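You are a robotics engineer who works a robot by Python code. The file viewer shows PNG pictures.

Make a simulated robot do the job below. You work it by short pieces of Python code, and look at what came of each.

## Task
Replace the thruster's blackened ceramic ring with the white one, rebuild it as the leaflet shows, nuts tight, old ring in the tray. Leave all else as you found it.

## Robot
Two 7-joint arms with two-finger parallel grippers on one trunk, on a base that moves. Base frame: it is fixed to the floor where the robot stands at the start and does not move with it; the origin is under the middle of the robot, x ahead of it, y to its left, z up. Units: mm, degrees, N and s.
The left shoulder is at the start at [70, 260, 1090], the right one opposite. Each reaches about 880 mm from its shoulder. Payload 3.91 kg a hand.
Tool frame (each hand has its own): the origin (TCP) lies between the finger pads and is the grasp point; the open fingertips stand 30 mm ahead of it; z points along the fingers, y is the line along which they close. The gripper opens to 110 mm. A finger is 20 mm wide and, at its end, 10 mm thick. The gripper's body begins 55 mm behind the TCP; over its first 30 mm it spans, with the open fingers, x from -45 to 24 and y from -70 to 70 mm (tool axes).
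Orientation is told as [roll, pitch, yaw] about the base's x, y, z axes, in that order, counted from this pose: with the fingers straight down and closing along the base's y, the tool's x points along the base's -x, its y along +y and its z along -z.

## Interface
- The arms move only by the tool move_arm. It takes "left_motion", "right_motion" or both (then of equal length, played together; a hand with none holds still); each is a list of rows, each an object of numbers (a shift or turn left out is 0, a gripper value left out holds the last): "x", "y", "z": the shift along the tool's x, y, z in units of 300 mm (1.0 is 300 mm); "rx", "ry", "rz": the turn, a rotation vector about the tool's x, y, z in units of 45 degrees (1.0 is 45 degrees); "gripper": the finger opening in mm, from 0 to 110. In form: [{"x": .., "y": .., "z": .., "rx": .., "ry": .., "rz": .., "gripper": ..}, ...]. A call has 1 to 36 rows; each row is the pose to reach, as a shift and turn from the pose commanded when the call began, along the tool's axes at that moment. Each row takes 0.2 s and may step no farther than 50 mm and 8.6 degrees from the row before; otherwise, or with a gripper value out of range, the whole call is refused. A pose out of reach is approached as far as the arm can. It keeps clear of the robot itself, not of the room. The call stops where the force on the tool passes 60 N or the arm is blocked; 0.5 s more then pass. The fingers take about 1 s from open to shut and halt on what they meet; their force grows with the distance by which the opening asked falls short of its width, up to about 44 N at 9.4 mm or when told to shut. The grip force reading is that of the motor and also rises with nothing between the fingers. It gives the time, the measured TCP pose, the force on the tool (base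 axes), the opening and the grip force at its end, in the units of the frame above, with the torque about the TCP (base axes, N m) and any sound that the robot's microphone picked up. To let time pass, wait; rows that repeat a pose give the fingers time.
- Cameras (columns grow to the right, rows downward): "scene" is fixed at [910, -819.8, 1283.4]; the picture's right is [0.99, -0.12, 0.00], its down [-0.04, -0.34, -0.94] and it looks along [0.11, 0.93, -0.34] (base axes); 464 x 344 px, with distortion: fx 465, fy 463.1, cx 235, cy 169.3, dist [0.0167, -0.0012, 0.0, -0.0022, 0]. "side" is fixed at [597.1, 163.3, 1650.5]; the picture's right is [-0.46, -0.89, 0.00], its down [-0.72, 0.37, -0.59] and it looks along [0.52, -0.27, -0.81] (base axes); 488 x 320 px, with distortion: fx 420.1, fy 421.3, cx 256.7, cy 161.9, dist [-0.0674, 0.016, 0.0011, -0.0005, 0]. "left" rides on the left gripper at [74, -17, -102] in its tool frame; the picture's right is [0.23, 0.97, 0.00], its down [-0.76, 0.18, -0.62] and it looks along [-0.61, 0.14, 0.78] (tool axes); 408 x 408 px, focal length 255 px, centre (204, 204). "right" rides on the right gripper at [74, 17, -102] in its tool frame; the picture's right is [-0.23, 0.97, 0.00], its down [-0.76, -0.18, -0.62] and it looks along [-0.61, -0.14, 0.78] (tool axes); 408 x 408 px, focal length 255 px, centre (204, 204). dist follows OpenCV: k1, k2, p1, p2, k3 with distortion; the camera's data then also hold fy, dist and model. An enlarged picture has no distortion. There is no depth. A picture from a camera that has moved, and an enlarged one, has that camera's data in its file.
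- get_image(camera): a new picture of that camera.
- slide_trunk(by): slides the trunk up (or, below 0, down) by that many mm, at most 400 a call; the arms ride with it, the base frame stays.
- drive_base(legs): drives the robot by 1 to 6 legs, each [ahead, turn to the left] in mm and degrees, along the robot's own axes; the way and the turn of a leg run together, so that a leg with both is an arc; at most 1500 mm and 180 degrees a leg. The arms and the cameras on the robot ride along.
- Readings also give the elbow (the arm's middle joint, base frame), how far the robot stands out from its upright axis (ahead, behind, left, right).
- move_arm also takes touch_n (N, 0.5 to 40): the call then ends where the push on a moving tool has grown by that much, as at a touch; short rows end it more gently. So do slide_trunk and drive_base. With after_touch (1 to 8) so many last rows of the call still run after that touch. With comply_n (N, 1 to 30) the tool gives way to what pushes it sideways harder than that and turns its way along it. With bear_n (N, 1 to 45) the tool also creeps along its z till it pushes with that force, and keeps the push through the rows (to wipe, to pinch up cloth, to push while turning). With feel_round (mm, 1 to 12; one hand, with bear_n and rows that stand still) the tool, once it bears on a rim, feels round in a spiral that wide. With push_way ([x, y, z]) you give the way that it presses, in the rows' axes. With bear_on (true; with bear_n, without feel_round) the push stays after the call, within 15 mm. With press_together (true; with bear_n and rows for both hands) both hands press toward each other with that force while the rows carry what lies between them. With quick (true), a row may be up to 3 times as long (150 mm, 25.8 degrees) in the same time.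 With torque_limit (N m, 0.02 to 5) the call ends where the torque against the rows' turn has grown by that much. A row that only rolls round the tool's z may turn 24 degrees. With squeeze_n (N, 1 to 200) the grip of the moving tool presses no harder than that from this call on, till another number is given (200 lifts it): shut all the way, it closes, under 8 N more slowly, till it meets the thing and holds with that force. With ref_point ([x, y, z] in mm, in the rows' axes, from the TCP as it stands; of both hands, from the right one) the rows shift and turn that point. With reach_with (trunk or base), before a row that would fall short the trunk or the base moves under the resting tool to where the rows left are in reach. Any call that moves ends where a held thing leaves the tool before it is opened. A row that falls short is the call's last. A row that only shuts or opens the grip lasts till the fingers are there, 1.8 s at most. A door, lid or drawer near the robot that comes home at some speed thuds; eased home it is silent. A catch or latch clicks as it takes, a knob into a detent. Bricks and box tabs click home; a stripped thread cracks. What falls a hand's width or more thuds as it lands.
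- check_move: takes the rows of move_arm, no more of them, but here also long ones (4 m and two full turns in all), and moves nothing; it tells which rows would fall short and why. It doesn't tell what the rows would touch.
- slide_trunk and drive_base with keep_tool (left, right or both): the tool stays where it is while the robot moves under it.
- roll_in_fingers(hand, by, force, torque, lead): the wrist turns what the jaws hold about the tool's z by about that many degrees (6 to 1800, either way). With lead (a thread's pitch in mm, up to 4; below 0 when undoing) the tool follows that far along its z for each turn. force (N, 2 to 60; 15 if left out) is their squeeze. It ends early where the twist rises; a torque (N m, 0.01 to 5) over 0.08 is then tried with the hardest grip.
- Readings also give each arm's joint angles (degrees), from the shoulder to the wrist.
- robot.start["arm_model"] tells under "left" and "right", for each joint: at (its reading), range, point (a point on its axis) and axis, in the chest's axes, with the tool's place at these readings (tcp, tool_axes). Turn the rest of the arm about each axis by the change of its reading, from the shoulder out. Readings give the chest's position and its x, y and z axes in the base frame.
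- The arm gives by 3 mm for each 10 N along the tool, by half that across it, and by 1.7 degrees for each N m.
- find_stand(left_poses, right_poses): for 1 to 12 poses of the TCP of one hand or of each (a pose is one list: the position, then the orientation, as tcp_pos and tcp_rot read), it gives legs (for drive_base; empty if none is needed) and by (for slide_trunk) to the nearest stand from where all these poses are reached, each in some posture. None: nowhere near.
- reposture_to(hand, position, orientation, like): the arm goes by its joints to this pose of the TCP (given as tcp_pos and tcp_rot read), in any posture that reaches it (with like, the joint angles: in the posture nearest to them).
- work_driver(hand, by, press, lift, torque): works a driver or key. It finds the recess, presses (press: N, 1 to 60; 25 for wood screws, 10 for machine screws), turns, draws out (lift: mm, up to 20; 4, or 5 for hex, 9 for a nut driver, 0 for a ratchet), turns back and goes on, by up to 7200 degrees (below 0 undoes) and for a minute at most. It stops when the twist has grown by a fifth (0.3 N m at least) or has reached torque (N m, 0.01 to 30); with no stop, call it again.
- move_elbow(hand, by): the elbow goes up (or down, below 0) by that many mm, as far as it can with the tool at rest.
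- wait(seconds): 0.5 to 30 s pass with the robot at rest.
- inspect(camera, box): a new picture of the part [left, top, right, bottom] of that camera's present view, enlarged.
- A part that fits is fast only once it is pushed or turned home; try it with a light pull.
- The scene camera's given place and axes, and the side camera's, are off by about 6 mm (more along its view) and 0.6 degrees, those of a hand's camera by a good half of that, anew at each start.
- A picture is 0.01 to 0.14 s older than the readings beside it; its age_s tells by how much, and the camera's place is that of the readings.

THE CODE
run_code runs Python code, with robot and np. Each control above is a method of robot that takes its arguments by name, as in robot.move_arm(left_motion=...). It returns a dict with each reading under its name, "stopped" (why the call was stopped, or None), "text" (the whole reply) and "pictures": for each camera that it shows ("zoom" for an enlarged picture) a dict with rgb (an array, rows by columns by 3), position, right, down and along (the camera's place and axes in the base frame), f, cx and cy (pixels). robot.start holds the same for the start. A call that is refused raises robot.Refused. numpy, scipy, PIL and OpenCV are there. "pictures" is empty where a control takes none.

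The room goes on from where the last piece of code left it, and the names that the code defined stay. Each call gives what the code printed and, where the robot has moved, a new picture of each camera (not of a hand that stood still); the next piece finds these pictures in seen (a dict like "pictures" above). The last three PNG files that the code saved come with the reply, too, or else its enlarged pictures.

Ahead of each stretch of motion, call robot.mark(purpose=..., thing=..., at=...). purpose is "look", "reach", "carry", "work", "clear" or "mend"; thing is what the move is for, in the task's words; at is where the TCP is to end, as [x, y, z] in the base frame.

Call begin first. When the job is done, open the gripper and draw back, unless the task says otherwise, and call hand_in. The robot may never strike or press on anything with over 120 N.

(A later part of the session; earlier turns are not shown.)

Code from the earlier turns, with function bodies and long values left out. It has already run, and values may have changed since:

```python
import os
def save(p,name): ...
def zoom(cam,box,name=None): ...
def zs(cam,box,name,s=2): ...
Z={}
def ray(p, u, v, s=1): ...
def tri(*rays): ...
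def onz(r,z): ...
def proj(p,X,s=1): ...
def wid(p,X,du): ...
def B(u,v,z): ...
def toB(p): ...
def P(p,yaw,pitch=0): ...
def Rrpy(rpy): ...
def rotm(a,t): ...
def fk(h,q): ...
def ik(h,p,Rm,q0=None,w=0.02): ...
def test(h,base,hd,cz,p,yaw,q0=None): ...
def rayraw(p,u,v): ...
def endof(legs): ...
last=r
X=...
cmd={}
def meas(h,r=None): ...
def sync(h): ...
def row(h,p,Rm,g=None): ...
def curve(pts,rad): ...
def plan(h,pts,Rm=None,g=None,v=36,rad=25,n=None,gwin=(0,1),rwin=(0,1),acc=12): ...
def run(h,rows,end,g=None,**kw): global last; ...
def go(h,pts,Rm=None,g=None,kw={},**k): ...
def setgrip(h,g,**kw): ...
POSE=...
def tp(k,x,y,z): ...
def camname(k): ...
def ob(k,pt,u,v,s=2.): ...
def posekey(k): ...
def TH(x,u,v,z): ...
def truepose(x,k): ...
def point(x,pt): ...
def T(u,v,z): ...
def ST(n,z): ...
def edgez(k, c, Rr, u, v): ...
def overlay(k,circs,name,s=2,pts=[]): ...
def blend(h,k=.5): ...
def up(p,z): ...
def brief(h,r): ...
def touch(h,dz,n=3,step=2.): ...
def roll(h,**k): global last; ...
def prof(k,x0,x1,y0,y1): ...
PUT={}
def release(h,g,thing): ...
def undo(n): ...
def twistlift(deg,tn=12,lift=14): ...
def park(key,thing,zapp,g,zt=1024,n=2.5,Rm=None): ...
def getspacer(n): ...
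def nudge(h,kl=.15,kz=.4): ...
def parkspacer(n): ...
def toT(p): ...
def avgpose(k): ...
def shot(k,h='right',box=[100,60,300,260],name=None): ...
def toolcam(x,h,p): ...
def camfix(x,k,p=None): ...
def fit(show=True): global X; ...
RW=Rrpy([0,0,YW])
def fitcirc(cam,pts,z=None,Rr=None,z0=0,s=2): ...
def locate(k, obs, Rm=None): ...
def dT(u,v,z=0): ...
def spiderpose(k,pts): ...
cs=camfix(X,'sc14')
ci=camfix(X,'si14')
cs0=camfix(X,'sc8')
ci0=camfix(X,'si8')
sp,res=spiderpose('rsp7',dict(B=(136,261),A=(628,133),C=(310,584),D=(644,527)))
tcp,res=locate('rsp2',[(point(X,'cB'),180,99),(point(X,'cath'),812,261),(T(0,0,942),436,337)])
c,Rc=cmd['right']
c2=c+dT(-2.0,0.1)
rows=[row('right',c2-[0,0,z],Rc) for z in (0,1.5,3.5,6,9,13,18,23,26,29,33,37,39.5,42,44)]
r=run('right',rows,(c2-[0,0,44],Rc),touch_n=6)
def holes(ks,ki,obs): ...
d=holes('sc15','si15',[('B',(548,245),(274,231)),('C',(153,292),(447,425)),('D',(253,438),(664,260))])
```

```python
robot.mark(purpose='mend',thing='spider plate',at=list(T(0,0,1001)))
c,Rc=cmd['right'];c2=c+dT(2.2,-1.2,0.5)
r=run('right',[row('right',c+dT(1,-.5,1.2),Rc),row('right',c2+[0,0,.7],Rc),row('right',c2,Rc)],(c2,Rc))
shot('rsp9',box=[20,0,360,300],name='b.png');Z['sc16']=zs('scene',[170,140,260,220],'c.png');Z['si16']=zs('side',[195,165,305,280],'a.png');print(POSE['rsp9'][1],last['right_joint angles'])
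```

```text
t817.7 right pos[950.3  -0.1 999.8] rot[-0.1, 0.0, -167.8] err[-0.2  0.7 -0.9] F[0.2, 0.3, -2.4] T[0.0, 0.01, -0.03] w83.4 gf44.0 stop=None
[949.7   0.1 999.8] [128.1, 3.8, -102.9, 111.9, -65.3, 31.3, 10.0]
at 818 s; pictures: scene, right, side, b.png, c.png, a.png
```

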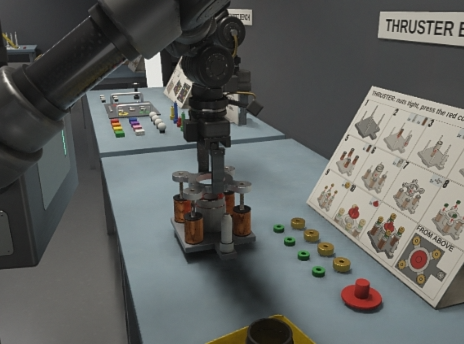

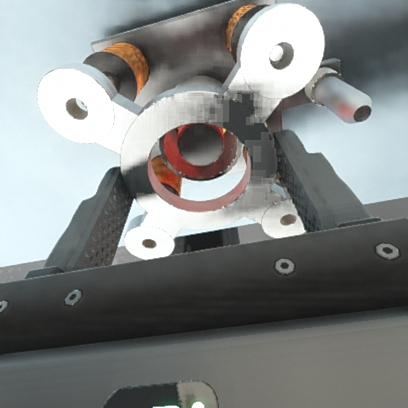

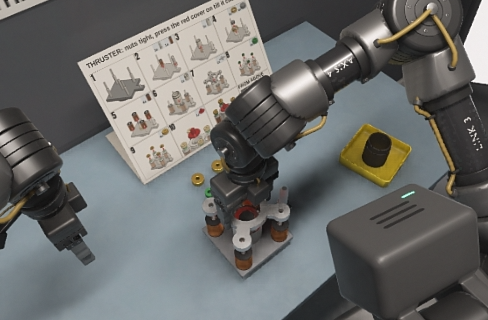

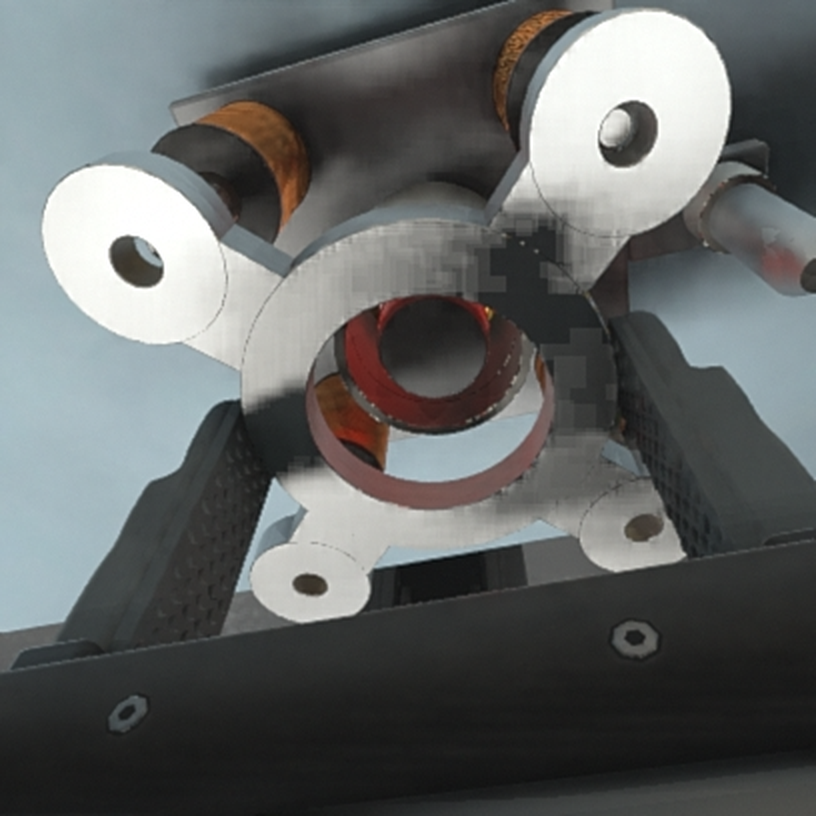

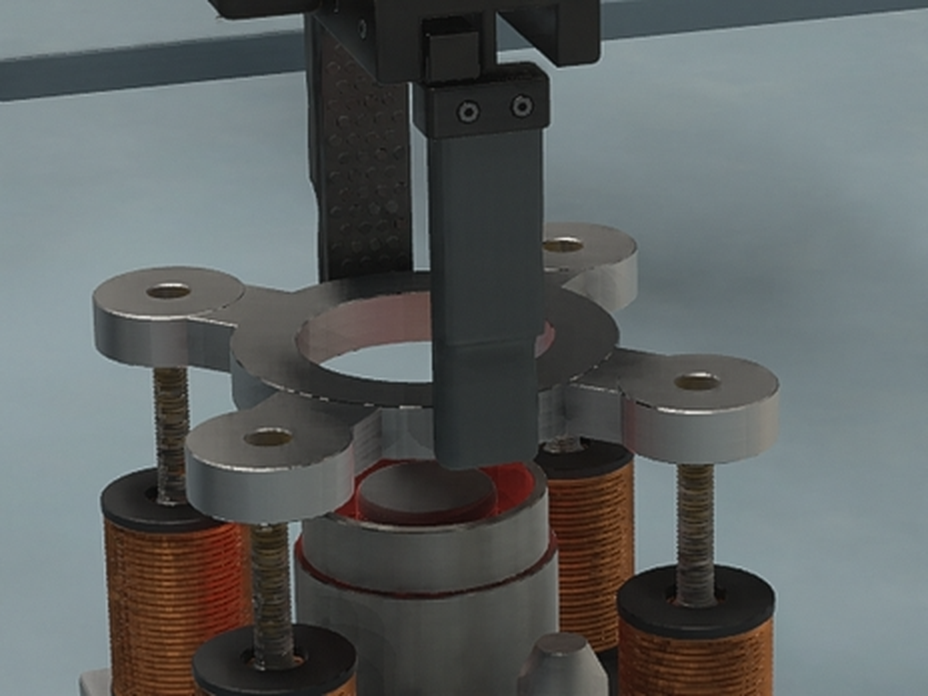

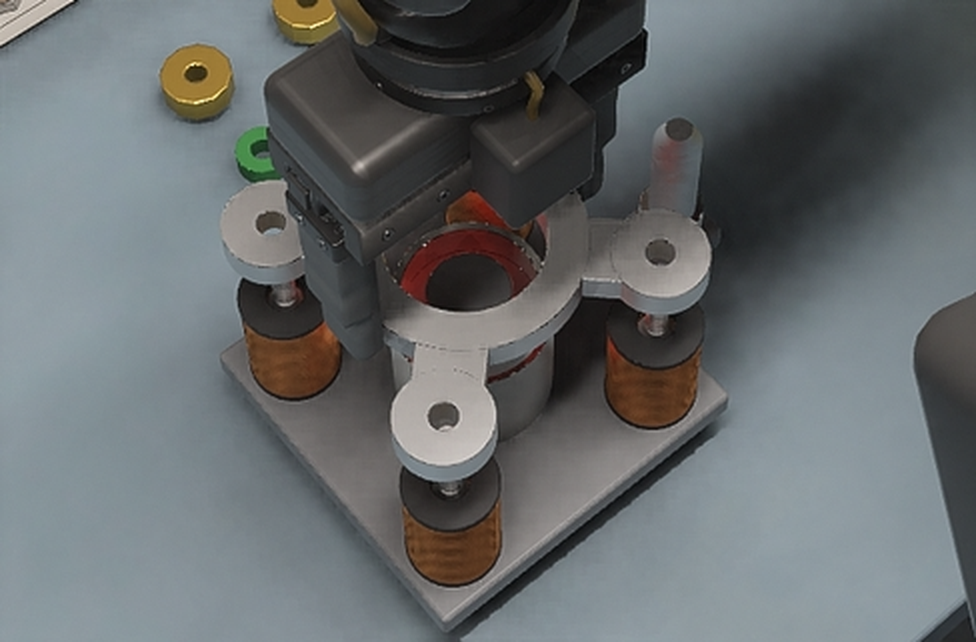

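```python
d=holes('sc16','si16',[('B',(563,244),(271,223)),('C',(168,290),(443,416)),('D',(268,436),(659,252))]);print(d)
assert np.hypot(d[0],d[1])<1.1
robot.mark(purpose='carry',thing='spider plate',at=list(T(0,0,963)))
c,Rc=cmd['right'];c2=c-dT(d[0]-.1,d[1])*0.5
rows=[row('right',c2-[0,0,z],Rc) for z in (1.5,3.5,6,10,15,20,23,26,30,33.5,36,38.5,41)]
r=run('right',rows,(c2-[0,0,41],Rc),touch_n=7)
if r['stopped']: cmd['right']=(up(c2,meas('right')[0][2]),Rc)
shot('rsp10',box=[20,0,360,300],name='b.png');Z['sc17']=zs('scene',[170,140,260,220],'c.png');Z['si17']=zs('side',[195,165,305,280],'a.png')
```

```text
B [  0.7   0.4 979. ] [0.2, 0.2]
C [  0.5   0.4 979.3] [0.1, 0.1]
D [  0.8   0.6 979.4] [0.2, 0.2]
[  0.6   0.5 979.2]
t821.0 right pos[950.1  -0.3 963. ] rot[-0.1, 0.0, -167.8] err[0. 0. 0.] F[0.6, -0.6, -2.4] T[0.05, 0.01, 0.0] w83.4 gf43.9 stop=stopped in row 13 (right hand): the force on the tool changed by as much as was asked; the commanded pose now lies on the row's line, as far along as the tool got
    ["stopped in row 13 (right hand): the force on the tool changed by as much as was asked; the commanded pose now lies on the row's line, as far along as the tool got"]
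at 821 s; pictures: scene, right, side, b.png, c.png, a.png
```

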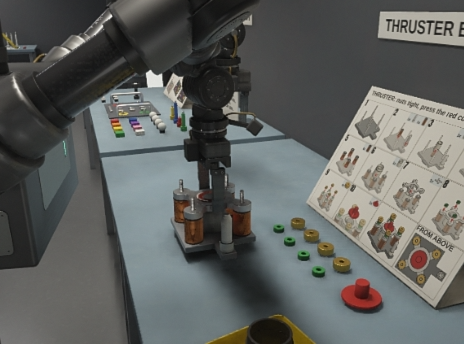

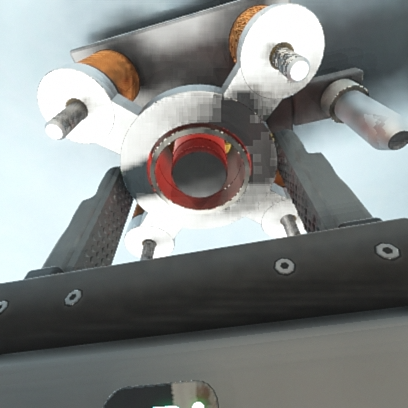

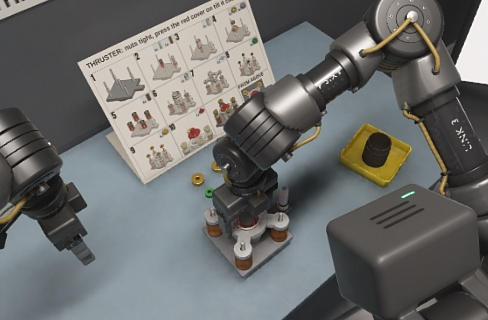

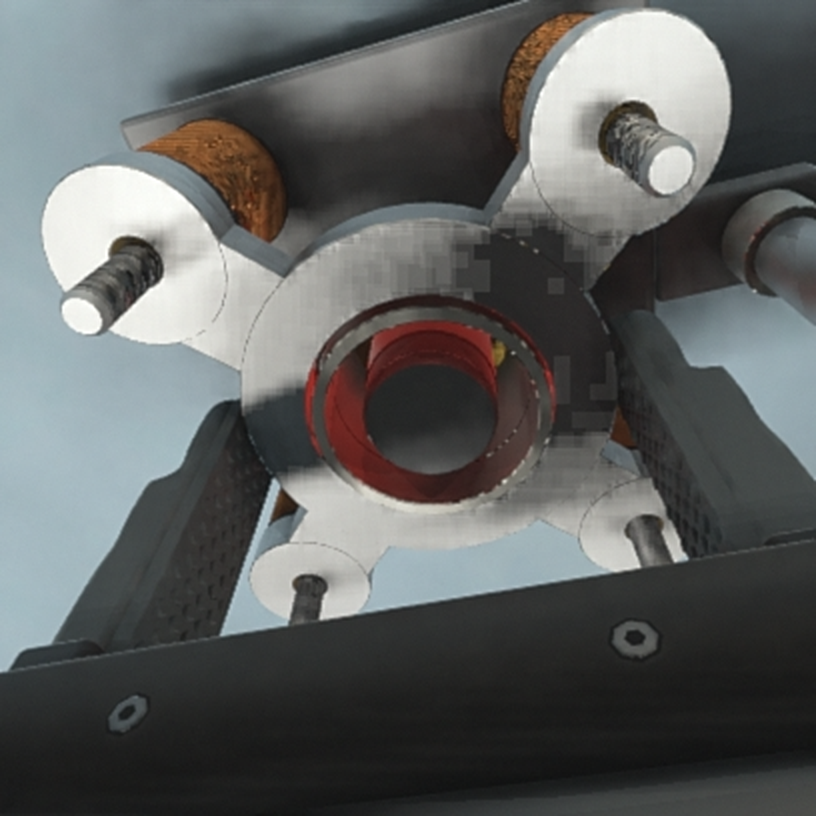

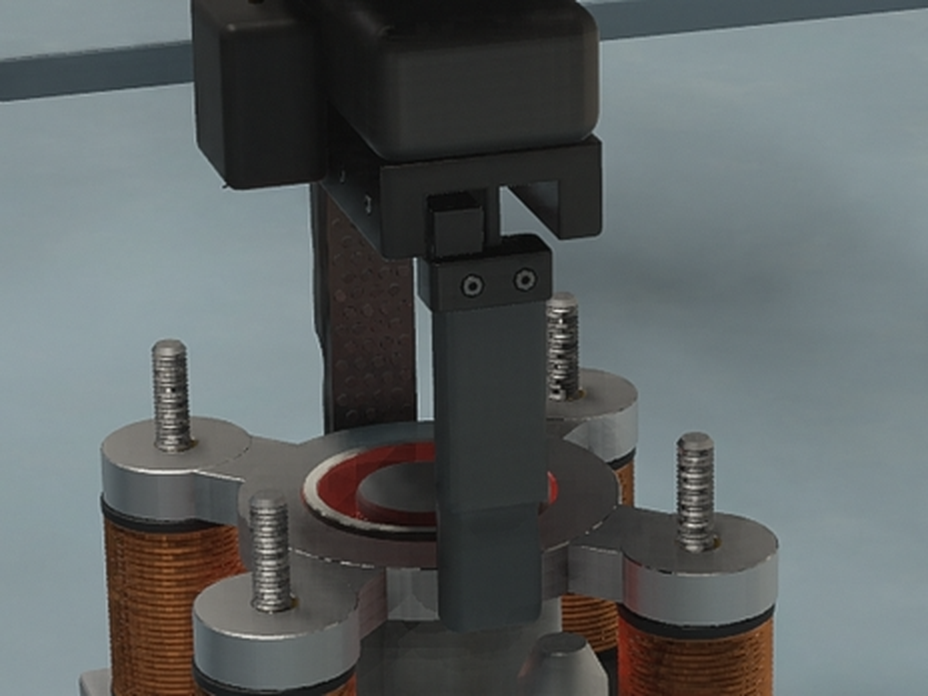

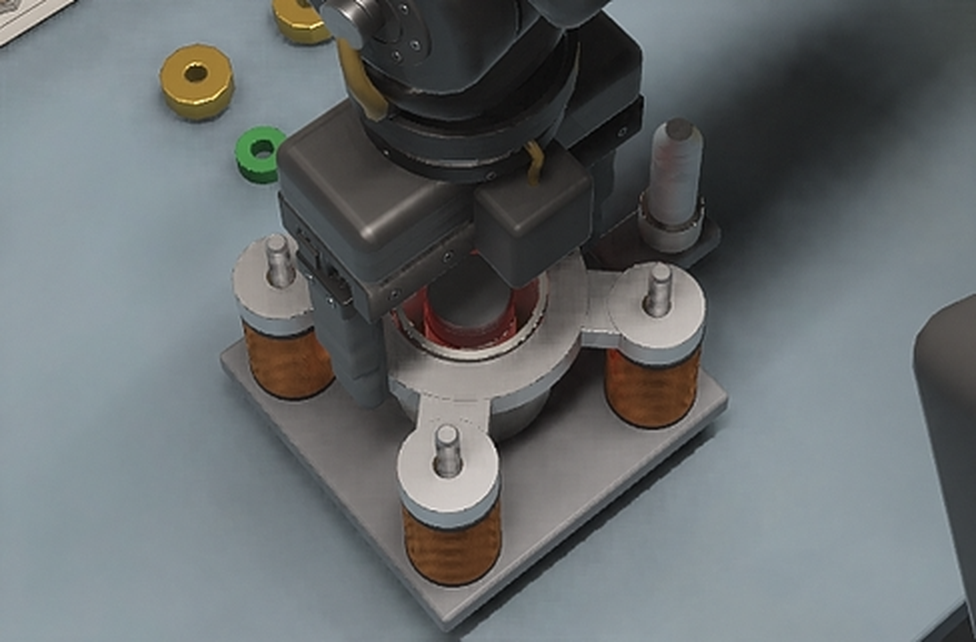

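```python
ZT=849.0
def extent(k,kind):
    a=Z[k]['rgb'].astype(float);col=a[:,196:210].mean(1)
    r_,g_,b_=col.T;s=col.sum(1)+12
    v=(g_-(r_+b_)/2)/s if kind=='s' else ((r_+g_)/2-b_)/s
    v=np.convolve(v,[.25,.5,.25],'same')
    lo,hi=(160,285) if kind=='s' else (150,300)
    seg=v[lo:hi];th=0.45*np.percentile(seg,75);idx=np.where(seg>th)[0]
    return (lo+idx[0]-.5)*2+.5,(lo+idx[-1]+.5)*2+.5
def inhand(k,kind,zb=None):
    t=toolcam(X,'right',Z[k]);top,bot=extent(k,kind)
    zb=POSE[k][1][2]-ZT if zb is None else zb
    Rr,h0,h1=(10.9,0,11) if kind=='s' else (14.3,3.2,15.2)
    a=onz(ray(t,405,top,2),zb-h0)[0]-Rr;b=onz(ray(t,405,bot,2),zb-h1)[0]+Rr
    return (a+b)/2,round(a-b,1),round(zb,1),top,bot
for k in ('rpsD','rpsA','rpsC','rpsB'): print(k,inhand(k,'s'))
for k in ('rpnB','rpnC','rpnD','r7'): print(k,inhand(k,'n'))
release('right',97,'spider plate')
shot('rtmp');cmd['right']=(0.5*(cmd['right'][0]+POSE['rtmp'][1]),RW)
def slotpos(key):
    k='rp'+key if 'rp'+key in POSE else 'r7'
    x=inhand(k,key[0])[0];return 0.5*(POSE[k][1]+up(PUT[key],POSE[k][1][2]))+RW@np.array([x,0,0])
for key in PUT:
    if key!='spider': print(key,PUT[key],slotpos(key))
c=cmd['right'][0];s=up(slotpos('sB'),881.5)
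robot.mark(purpose='reach',thing='green spacer',at=list(s))
go('right',[up(c,1016),up(s,1016),s],RW,g=36,gwin=(0.22,1),rad=24)
shot('rqB0',name='a.png');print(inhand('rqB0','s'))
```

```text
rpsD (np.float64(0.06278944702541267), np.float64(-1.8), np.float64(30.5), np.float64(357.5), np.float64(529.5))
rpsA (np.float64(0.08256911571469772), np.float64(-2.1), np.float64(33.2), np.float64(349.5), np.float64(517.5))
rpsC (np.float64(-0.5616996407407875), np.float64(-1.7), np.float64(32.9), np.float64(353.5), np.float64(523.5))
rpsB (np.float64(0.46035847093568805), np.float64(-1.7), np.float64(31.9), np.float64(349.5), np.float64(521.5))
rpnB (np.float64(-1.4691284338536548), np.float64(-0.8), np.float64(39.1), np.float64(323.5), np.float64(543.5))
rpnC (np.float64(-0.7430842261311952), np.float64(-0.8), np.float64(34.2), np.float64(333.5), np.float64(559.5))
rpnD (np.float64(-1.9448457945974766), np.float64(-0.6), np.float64(33.6), np.float64(343.5), np.float64(569.5))
r7 (np.float64(-0.8472788584879858), np.float64(-1.1), np.float64(33.6), np.float64(337.5), np.float64(561.5))
t821.6 right pos[950.   -0.1 963. ] rot[-0.1, 0.0, -167.8] err[-0.3  1.   0. ] F[0.7, 0.5, -0.2] T[-0.02, 0.02, -0.04] w97.6 gf0.1 stop=None
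nA [1155.7  -77.5  882.6] [1154.8  -76.9  882.6]
nB [1131.8   34.   889.2] [1129.9   34.2  888.1]
nC [1143.7  -21.7  883.2] [1143.   -21.8  883.2]
nD [1167.7 -133.2  883.3] [1165.6 -133.1  882.6]
sD [1123.5 -142.8  879. ] [1123.3 -143.   879.5]
sA [1111.8  -87.1  882.6] [1111.6  -87.   882.2]
sC [1099.5  -31.1  882.4] [1098.4  -31.3  881.9]
sB [1087.6   24.6  881.3] [1088.1   24.5  880.9]
t824.5 right pos[1088.3   22.4  881. ] rot[-0.2, 0.0, -167.7] err[ 0.2 -2.1 -0.5] F[-0.5, 0.2, -0.3] T[-0.04, -0.02, -0.02] w35.9 gf0.0 stop=None
(np.float64(0.2617509412905754), np.float64(-2.0), np.float64(31.5), np.float64(353.5), np.float64(523.5))
at 825 s; pictures: scene, right, side, a.png
```

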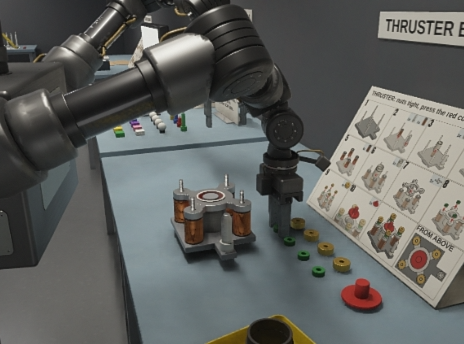

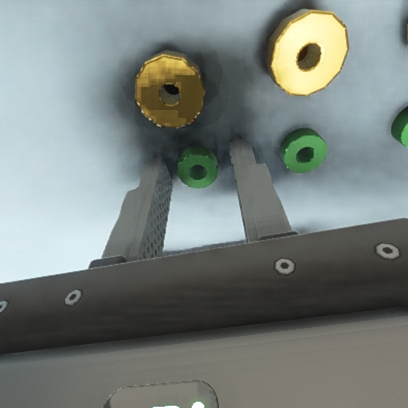

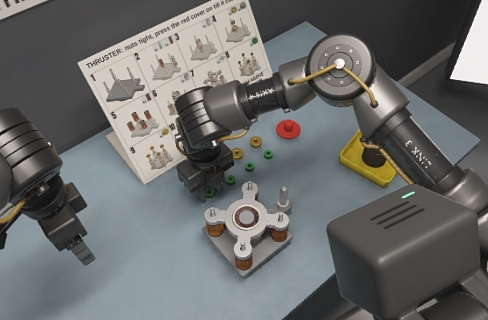

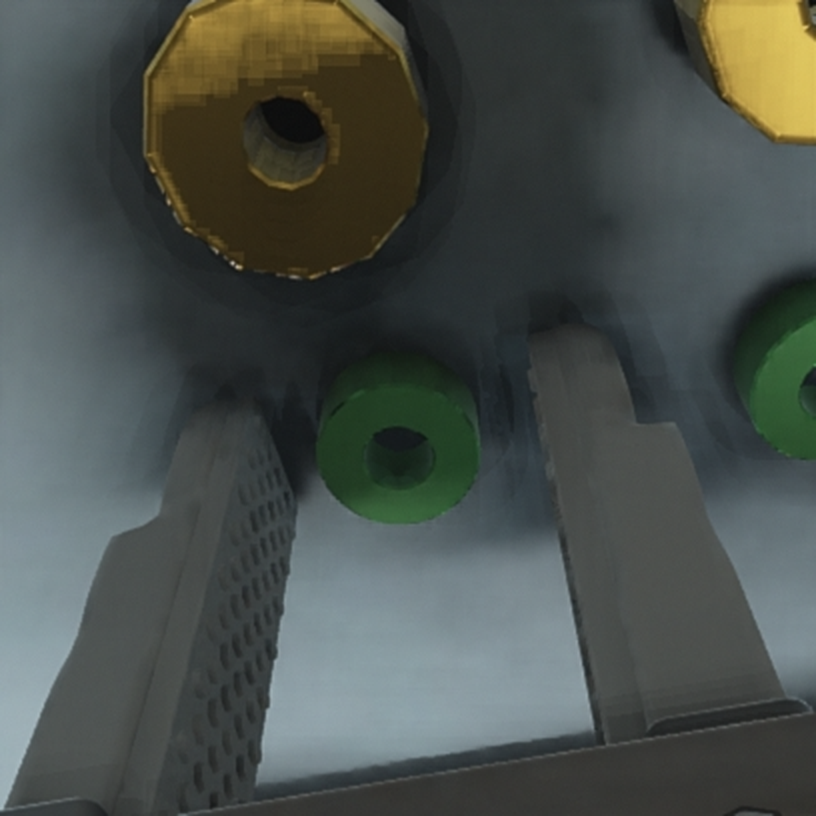

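```python
HOLD={}
def gripcarry(kind,n,gap=3.):
    thing='green spacer' if kind=='s' else 'nut'
    r=setgrip('right',0)
    k='rq'+kind+n;shot(k);x,chk,zb,top,bot=inhand(k,kind);print('in hand',round(x,2),chk,zb,top,bot)
    assert (19<r['right_width']<23) if kind=='s' else (27<r['right_width']<31)
    cmd['right']=(cmd['right'][0]+np.array([.3,.3,.5])*(POSE[k][1]-cmd['right'][0]),RW)
    HOLD.update(x=x,zb=zb,n=n,kind=kind)
    tg=ST(n,X['zs']+gap+zb)-RW@np.array([x,0,0]);HOLD['tg']=tg
    c=cmd['right'][0]
    robot.mark(purpose='carry',thing=thing,at=list(up(tg,(943 if kind=='s' else 960)+zb)))
    go('right',[up(c,1022),up(tg,1022),tg],RW,rad=16,acc=7)
    k='ri'+kind+n;shot(k,box=[20,0,360,300]);HOLD['k']=k
    HOLD['err']=POSE[k][1]-tg;print('err by readings (u,v,z)',toT(POSE[k][1])-toT(tg))
    overlay(k,[(ST(m,X['zs']),3) for m in 'ABCD']+[(point(X,'cath'),4.5),(ST(n,943),17)],'a.png')
gripcarry('s','B')
Z['sc18']=zs('scene',[170,140,260,220],'c.png')
```

```text
t825.1 right pos[1088.5   22.4  881.1] rot[-0.2, 0.0, -167.7] err[ 0.4 -2.1 -0.4] F[0.1, 0.2, 1.3] T[-0.01, 0.0, 0.01] w20.7 gf44.3 stop=None
in hand 0.35 -1.7 31.6 351.5 523.5
t828.2 right pos[ 983.7   55.8 1001.7] rot[-0.2, 0.0, -167.7] err[-1.4  1.   0. ] F[0.5, 0.1, 0.9] T[-0.01, 0.0, 0.01] w20.7 gf43.5 stop=None
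err by readings (u,v,z) [-1.4  1.4 -0.6]
at 828 s; pictures: scene, right, side, a.png, c.png
```

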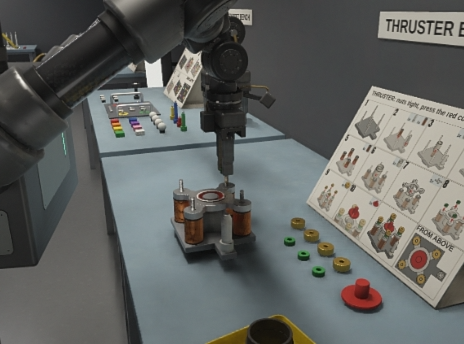

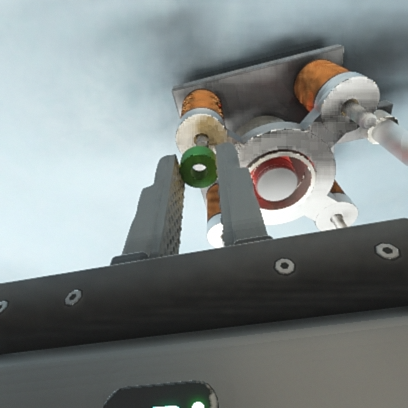

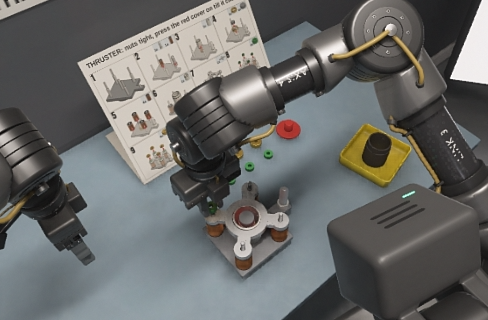

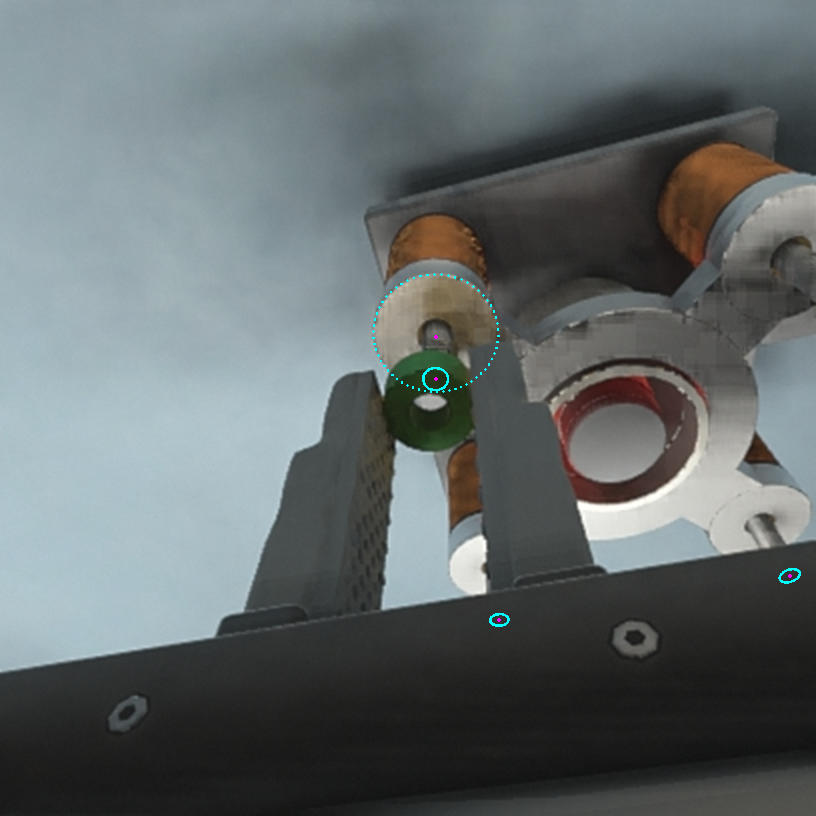

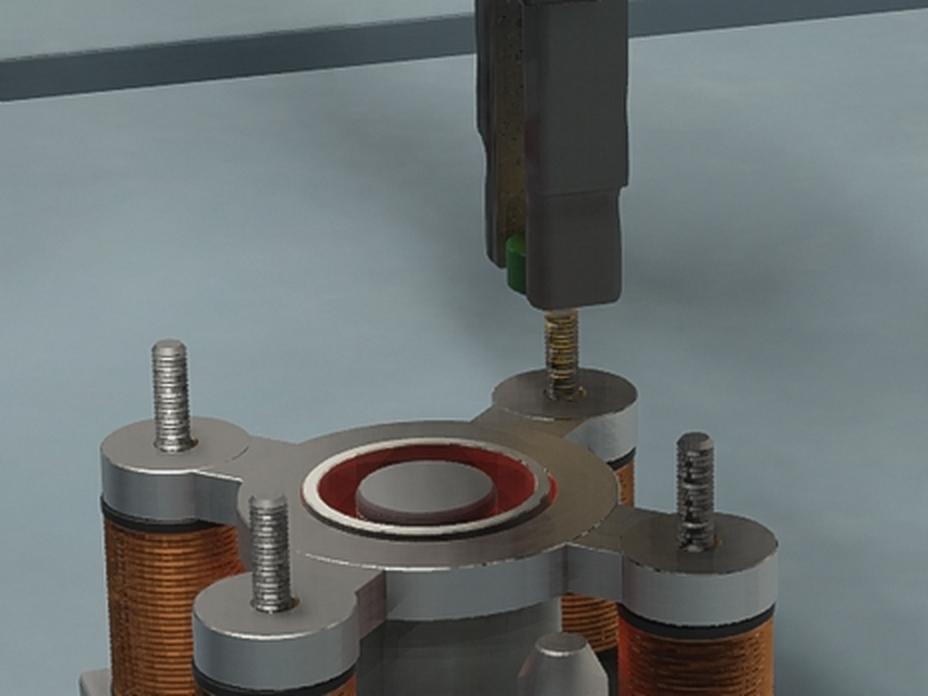

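```python
def lower(gain=.85,tn=12,extra=None):
    c,Rc=cmd['right'];e=HOLD['err'].copy() if extra is None else extra
    c2=c-gain*np.array([e[0],e[1],0]);ztop=HOLD['tg'][2]+HOLD['err'][2]
    zend=(943 if HOLD['kind']=='s' else 960)+HOLD['zb'];D=ztop-zend
    zs=[0.3,1.5,3,5,7.5]+list(np.arange(11,D-3,4.5))+[D-2,D,D+2,D+4,D+6]
    zs=sorted(set(round(float(z),1) for z in zs))
    rows=[row('right',c2-[0,0,z],Rc) for z in zs]
    r=run('right',rows,(c2-[0,0,zs[-1]],Rc),touch_n=tn)
    k='rl'+HOLD['kind']+HOLD['n'];shot(k,name='b.png')
    if r['stopped']: cmd['right']=(0.5*(up(c2,POSE[k][1][2])+POSE[k][1]),Rc)
    print('bottom of part at',round(POSE[k][1][2]-HOLD['zb'],1),'offset',toT(POSE[k][1])-toT(HOLD['tg']))
    return POSE[k][1][2]-HOLD['zb']
zb=lower(tn=10)
```

```text
t831.6 right pos[987.   54.5 975. ] rot[-0.2, 0.0, -167.7] err[0. 0. 0.] F[-1.7, 0.0, 0.7] T[-0.02, 0.04, 0.0] w20.7 gf44.1 stop=stopped in row 13 (right hand): the force on the tool changed by as much as was asked; the commanded pose now lies on the row's line, as far along as the tool got
    ["stopped in row 13 (right hand): the force on the tool changed by as much as was asked; the commanded pose now lies on the row's line, as far along as the tool got"]
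bottom of part at 942.5 offset [  0.7  -1.2 -27.6]
at 832 s; pictures: scene, right, side, b.png
```

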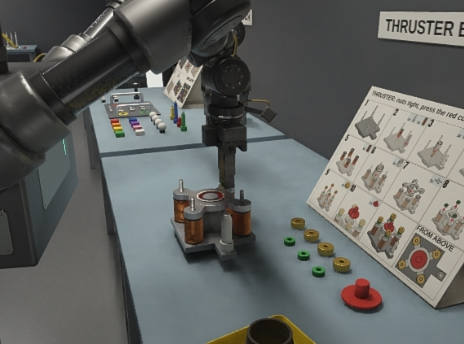

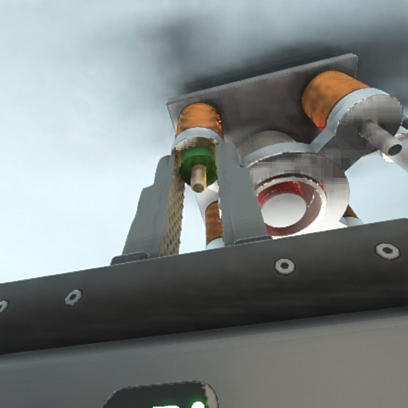

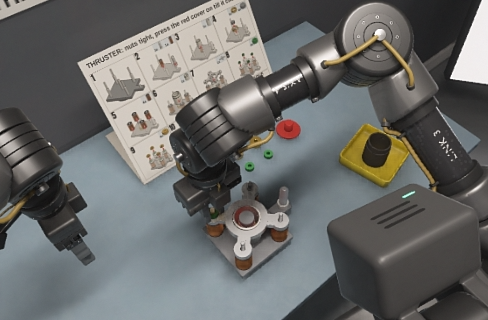

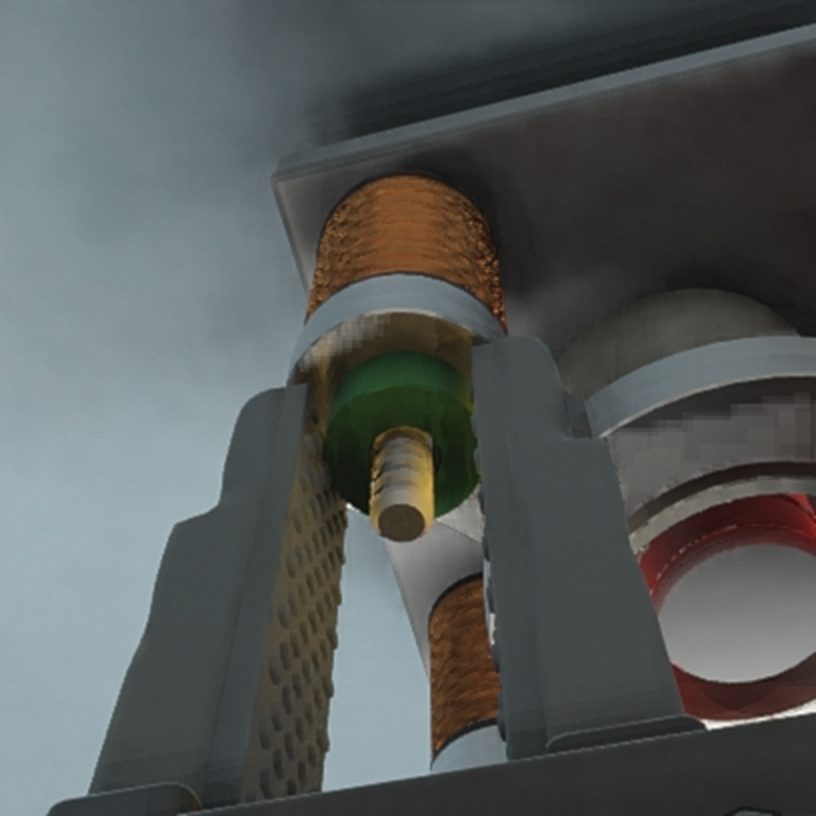

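```python
def fetch(kind,n):
    thing='green spacer' if kind=='s' else 'nut'
    c=cmd['right'][0];s=up(slotpos(kind+n),881.5 if kind=='s' else 882.5)
    robot.mark(purpose='reach',thing=thing,at=list(s))
    go('right',[up(c,1016),up(s,1016),s],RW,g=36 if kind=='s' else 43,gwin=(0.2,1),rad=22,rwin=(0.05,0.9))
release('right',34,'green spacer')
fetch('s','C');gripcarry('s','C');zb=lower(gain=.45,tn=10)
```

```text
t832.2 right pos[987.4  54.7 974.8] rot[-0.2, 0.0, -167.7] err[1.1 0.8 0.7] F[-0.3, 0.3, -0.9] T[0.02, 0.03, 0.01] w33.8 gf0.0 stop=None
t835.0 right pos[1098.6  -31.3  881.6] rot[-0.3, -0.1, -167.8] err[0.2 0.  0.1] F[-0.1, 0.6, -0.5] T[0.0, 0.03, -0.01] w35.8 gf0.1 stop=None
t835.8 right pos[1097.1  -30.6  881.8] rot[-0.2, 0.0, -167.8] err[-1.3  0.7  0.3] F[0.7, 0.2, 1.4] T[-0.04, -0.02, -0.03] w20.3 gf44.7 stop=None
in hand 0.16 -1.8 33.3 347.5 517.5
t839.6 right pos[ 895.1   37.1 1003.2] rot[-0.2, -0.1, -167.8] err[-0.2  1.6 -0.2] F[0.1, 0.5, 0.1] T[-0.04, -0.02, -0.04] w20.3 gf44.8 stop=None
err by readings (u,v,z) [0.2 1.3 0.5]
t842.9 right pos[895.9  36.3 977.9] rot[-0.3, 0.0, -167.8] err[0. 0. 0.] F[0.2, 0.0, 0.6] T[-0.01, -0.01, 0.0] w20.3 gf43.6 stop=stopped in row 14 (right hand): the force on the tool changed by as much as was asked; the commanded pose now lies on the row's line, as far along as the tool got
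    ["stopped in row 14 (right hand): the force on the tool changed by as much as was asked; the commanded pose now lies on the row's line, as far along as the tool got"]
bottom of part at 943.8 offset [  0.6  -0.1 -26.2]
at 843 s; pictures: scene, right, side, a.png, b.png
```

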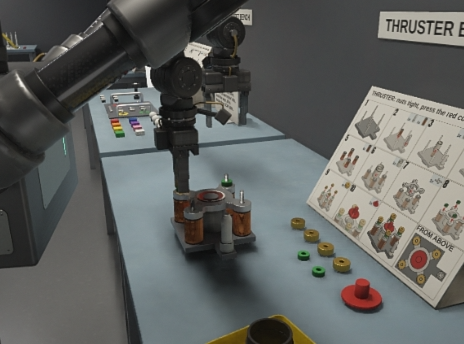

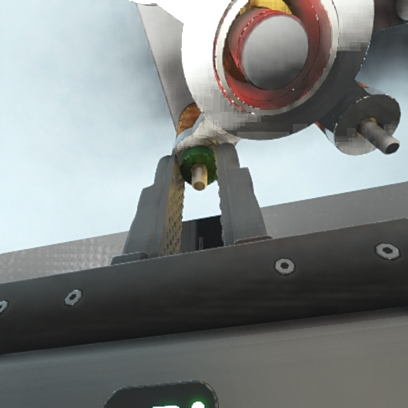

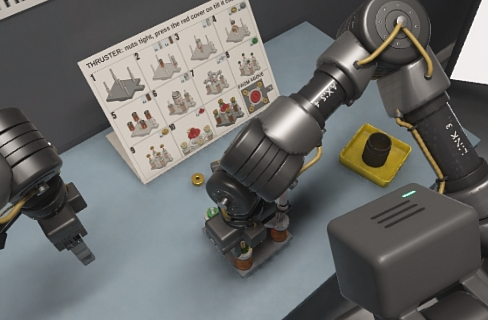

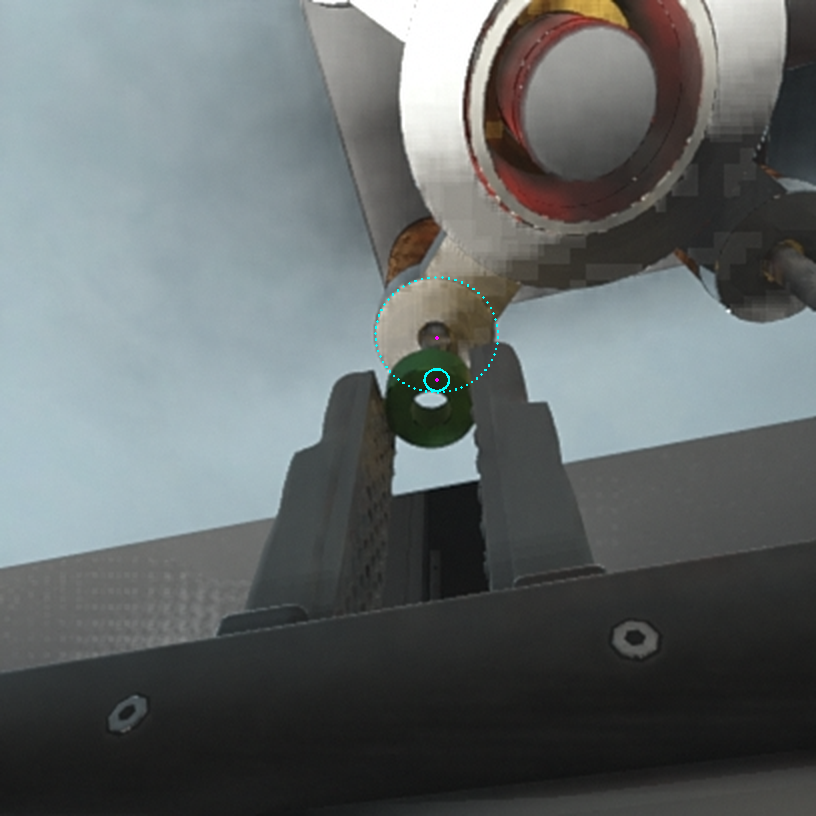

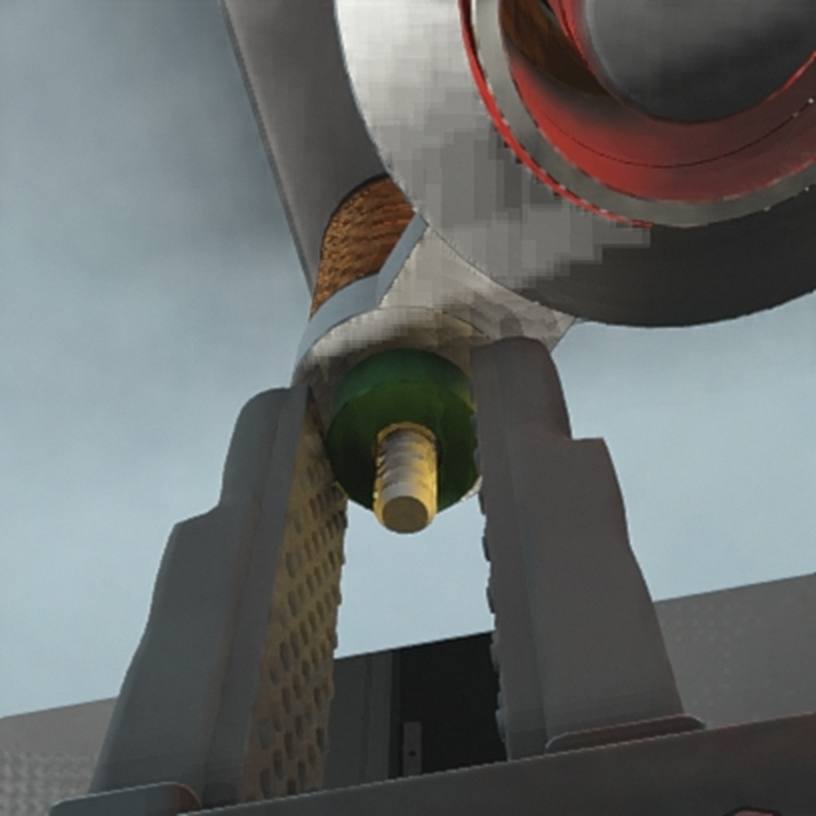

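```python
for n in 'AD':
    release('right',34,'green spacer')
    fetch('s',n);gripcarry('s',n);zb=lower(gain=.45,tn=10)
    assert zb<946
os.remove('a.png');zs('scene',[170,140,260,220],'c.png')
```

```text
t843.4 right pos[894.6  34.6 976.7] rot[-0.2, 0.0, -167.8] err[-1.  -0.6 -0.4] F[0.1, -0.2, 0.4] T[-0.02, -0.01, 0.02] w33.7 gf0.0 stop=None
t846.8 right pos[1110.8  -87.2  882.9] rot[-0.3, 0.1, -168.2] err[-0.8 -0.2  1.4] F[0.2, -0.1, -0.6] T[0.01, -0.03, -0.01] w35.7 gf0.0 stop=None
t847.5 right pos[1110.8  -87.   882.7] rot[-0.3, 0.1, -168.2] err[-0.8  0.   1.2] F[-0.1, 1.1, 0.6] T[-0.03, 0.01, -0.03] w20.7 gf44.2 stop=None
in hand -0.03 -1.8 33.1 349.5 519.5
t850.4 right pos[1004.   -34.8 1002.2] rot[-0.2, 0.1, -168.2] err[-0.8  0.3 -1. ] F[-0.6, 0.0, -0.1] T[0.0, -0.01, 0.02] w20.7 gf44.1 stop=None
err by readings (u,v,z) [-0.7  0.5 -1.6]
t853.8 right pos[1005.4  -36.6  976.1] rot[-0.3, 0.1, -168.2] err[0. 0. 0.] F[-0.3, -1.0, 0.6] T[-0.01, 0.02, 0.01] w20.7 gf44.1 stop=stopped in row 13 (right hand): the force on the tool changed by as much as was asked; the commanded pose now lies on the row's line, as far along as the tool got
    ["stopped in row 13 (right hand): the force on the tool changed by as much as was asked; the commanded pose now lies on the row's line, as far along as the tool got"]
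bottom of part at 942.5 offset [ -0.2  -0.8 -27.5]
t854.5 right pos[1005.6  -36.5  975.9] rot[-0.3, 0.0, -168.2] err[ 0.6 -0.9  0.3] F[0.3, -0.4, 0.5] T[-0.04, -0.02, 0.0] w33.6 gf0.0 stop=None
t857.4 right pos[1124.3 -140.8  882.3] rot[-0.2, 0.1, -168.1] err[1.  2.2 0.8] F[1.0, -0.3, -1.7] T[0.01, 0.01, 0.03] w36.1 gf0.0 stop=None
t858.2 right pos[1124.1 -141.8  880.8] rot[-0.2, 0.1, -168.1] err[ 0.8  1.2 -0.7] F[0.7, 0.0, 0.6] T[-0.01, 0.01, 0.01] w20.7 gf44.1 stop=None
in hand -2.34 -1.9 32.0 369.5 537.5
t861.7 right pos[ 915.6  -53.4 1003.1] rot[-0.2, 0.0, -168.1] err[-1.5  0.6  1. ] F[-0.2, 0.1, -0.4] T[-0.02, 0.0, -0.04] w20.7 gf43.9 stop=None
err by readings (u,v,z) [-1.2  0.8  1.4]
t864.9 right pos[918.3 -54.5 975.1] rot[-0.2, 0.1, -168.1] err[0. 0. 0.] F[0.4, 0.0, 0.8] T[-0.02, 0.0, 0.0] w20.7 gf44.3 stop=stopped in row 14 (right hand): the force on the tool changed by as much as was asked; the commanded pose now lies on the row's line, as far along as the tool got
    ["stopped in row 14 (right hand): the force on the tool changed by as much as was asked; the commanded pose now lies on the row's line, as far along as the tool got"]
bottom of part at 943.0 offset [  1.   -0.1 -27. ]
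at 865 s; pictures: scene, right, side, b.png, c.png
```

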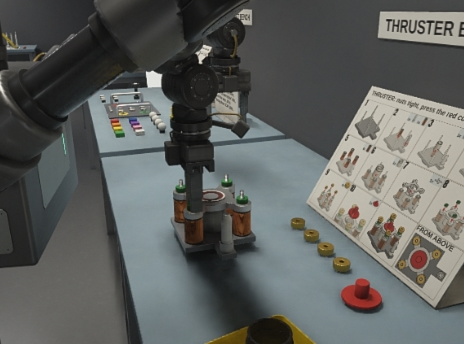

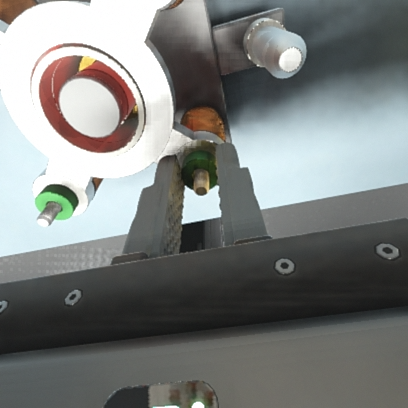

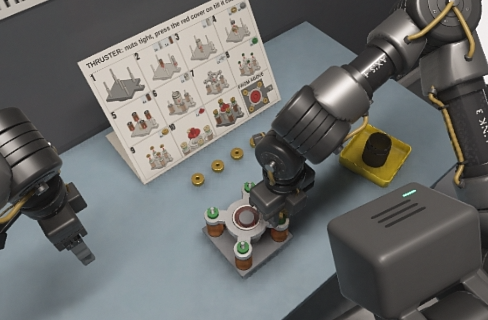

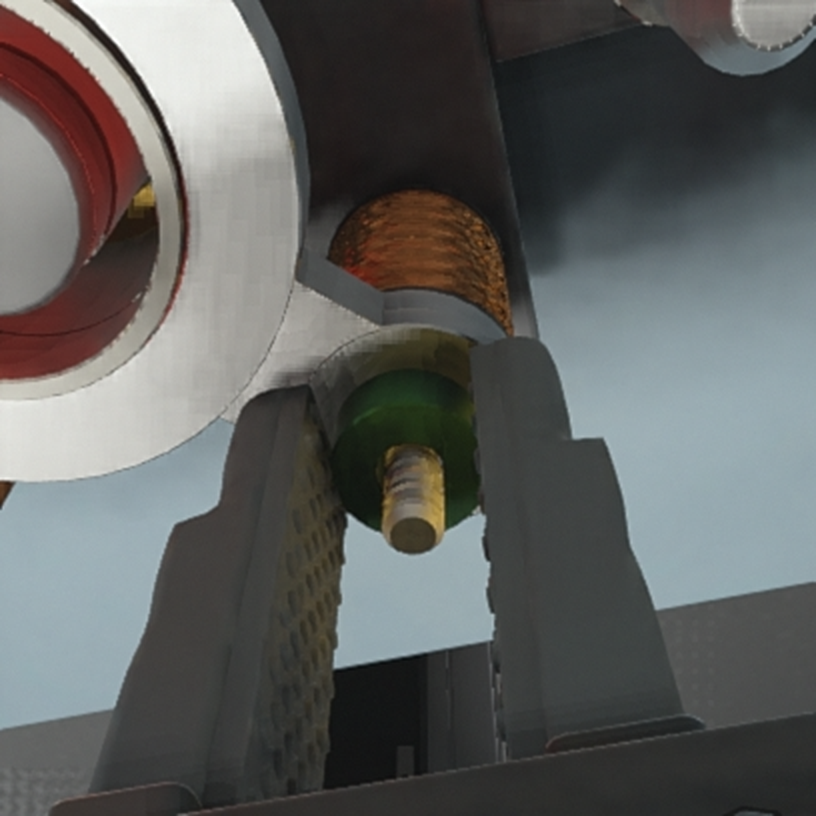

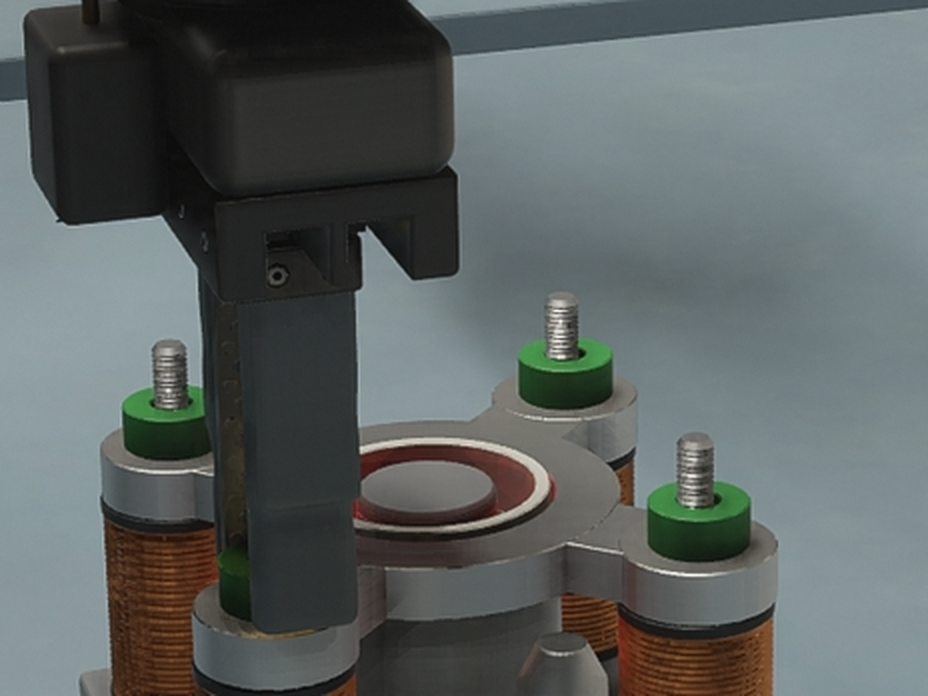

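```python
release('right',34,'green spacer')
fetch('n','D');gripcarry('n','D',gap=2.5)
zs('right',[100,60,300,260],'b.png');Z['sc19']=zs('scene',[170,140,260,220],'c.png')
```

```text
t865.7 right pos[918.3 -54.4 974.9] rot[-0.2, 0.1, -168.1] err[ 0.4 -0.4 -0.1] F[-0.2, -0.5, 0.5] T[0.0, 0.0, 0.0] w33.5 gf0.0 stop=None
t869.2 right pos[1166.4 -133.9  883.7] rot[-0.2, 0.0, -168.1] err[ 0.8 -0.8  1.2] F[0.4, 0.4, -1.3] T[-0.01, -0.01, 0.01] w42.6 gf0.1 stop=None
t870.0 right pos[1166.6 -133.8  883.6] rot[-0.2, 0.0, -168.1] err[ 1.  -0.7  1.1] F[-0.9, 0.2, 0.9] T[-0.04, 0.05, 0.0] w28.8 gf44.0 stop=None
in hand -1.15 -0.6 34.4 335.5 561.5
t873.8 right pos[ 916.   -54.5 1002.9] rot[-0.2, 0.0, -168.2] err[ 0.1 -0.3 -1.1] F[0.0, 0.5, -0.3] T[-0.01, 0.0, -0.01] w28.8 gf44.1 stop=None
err by readings (u,v,z) [ 0.  -0.8 -1.1]
at 874 s; pictures: scene, right, side, a.png, b.png, c.png
```

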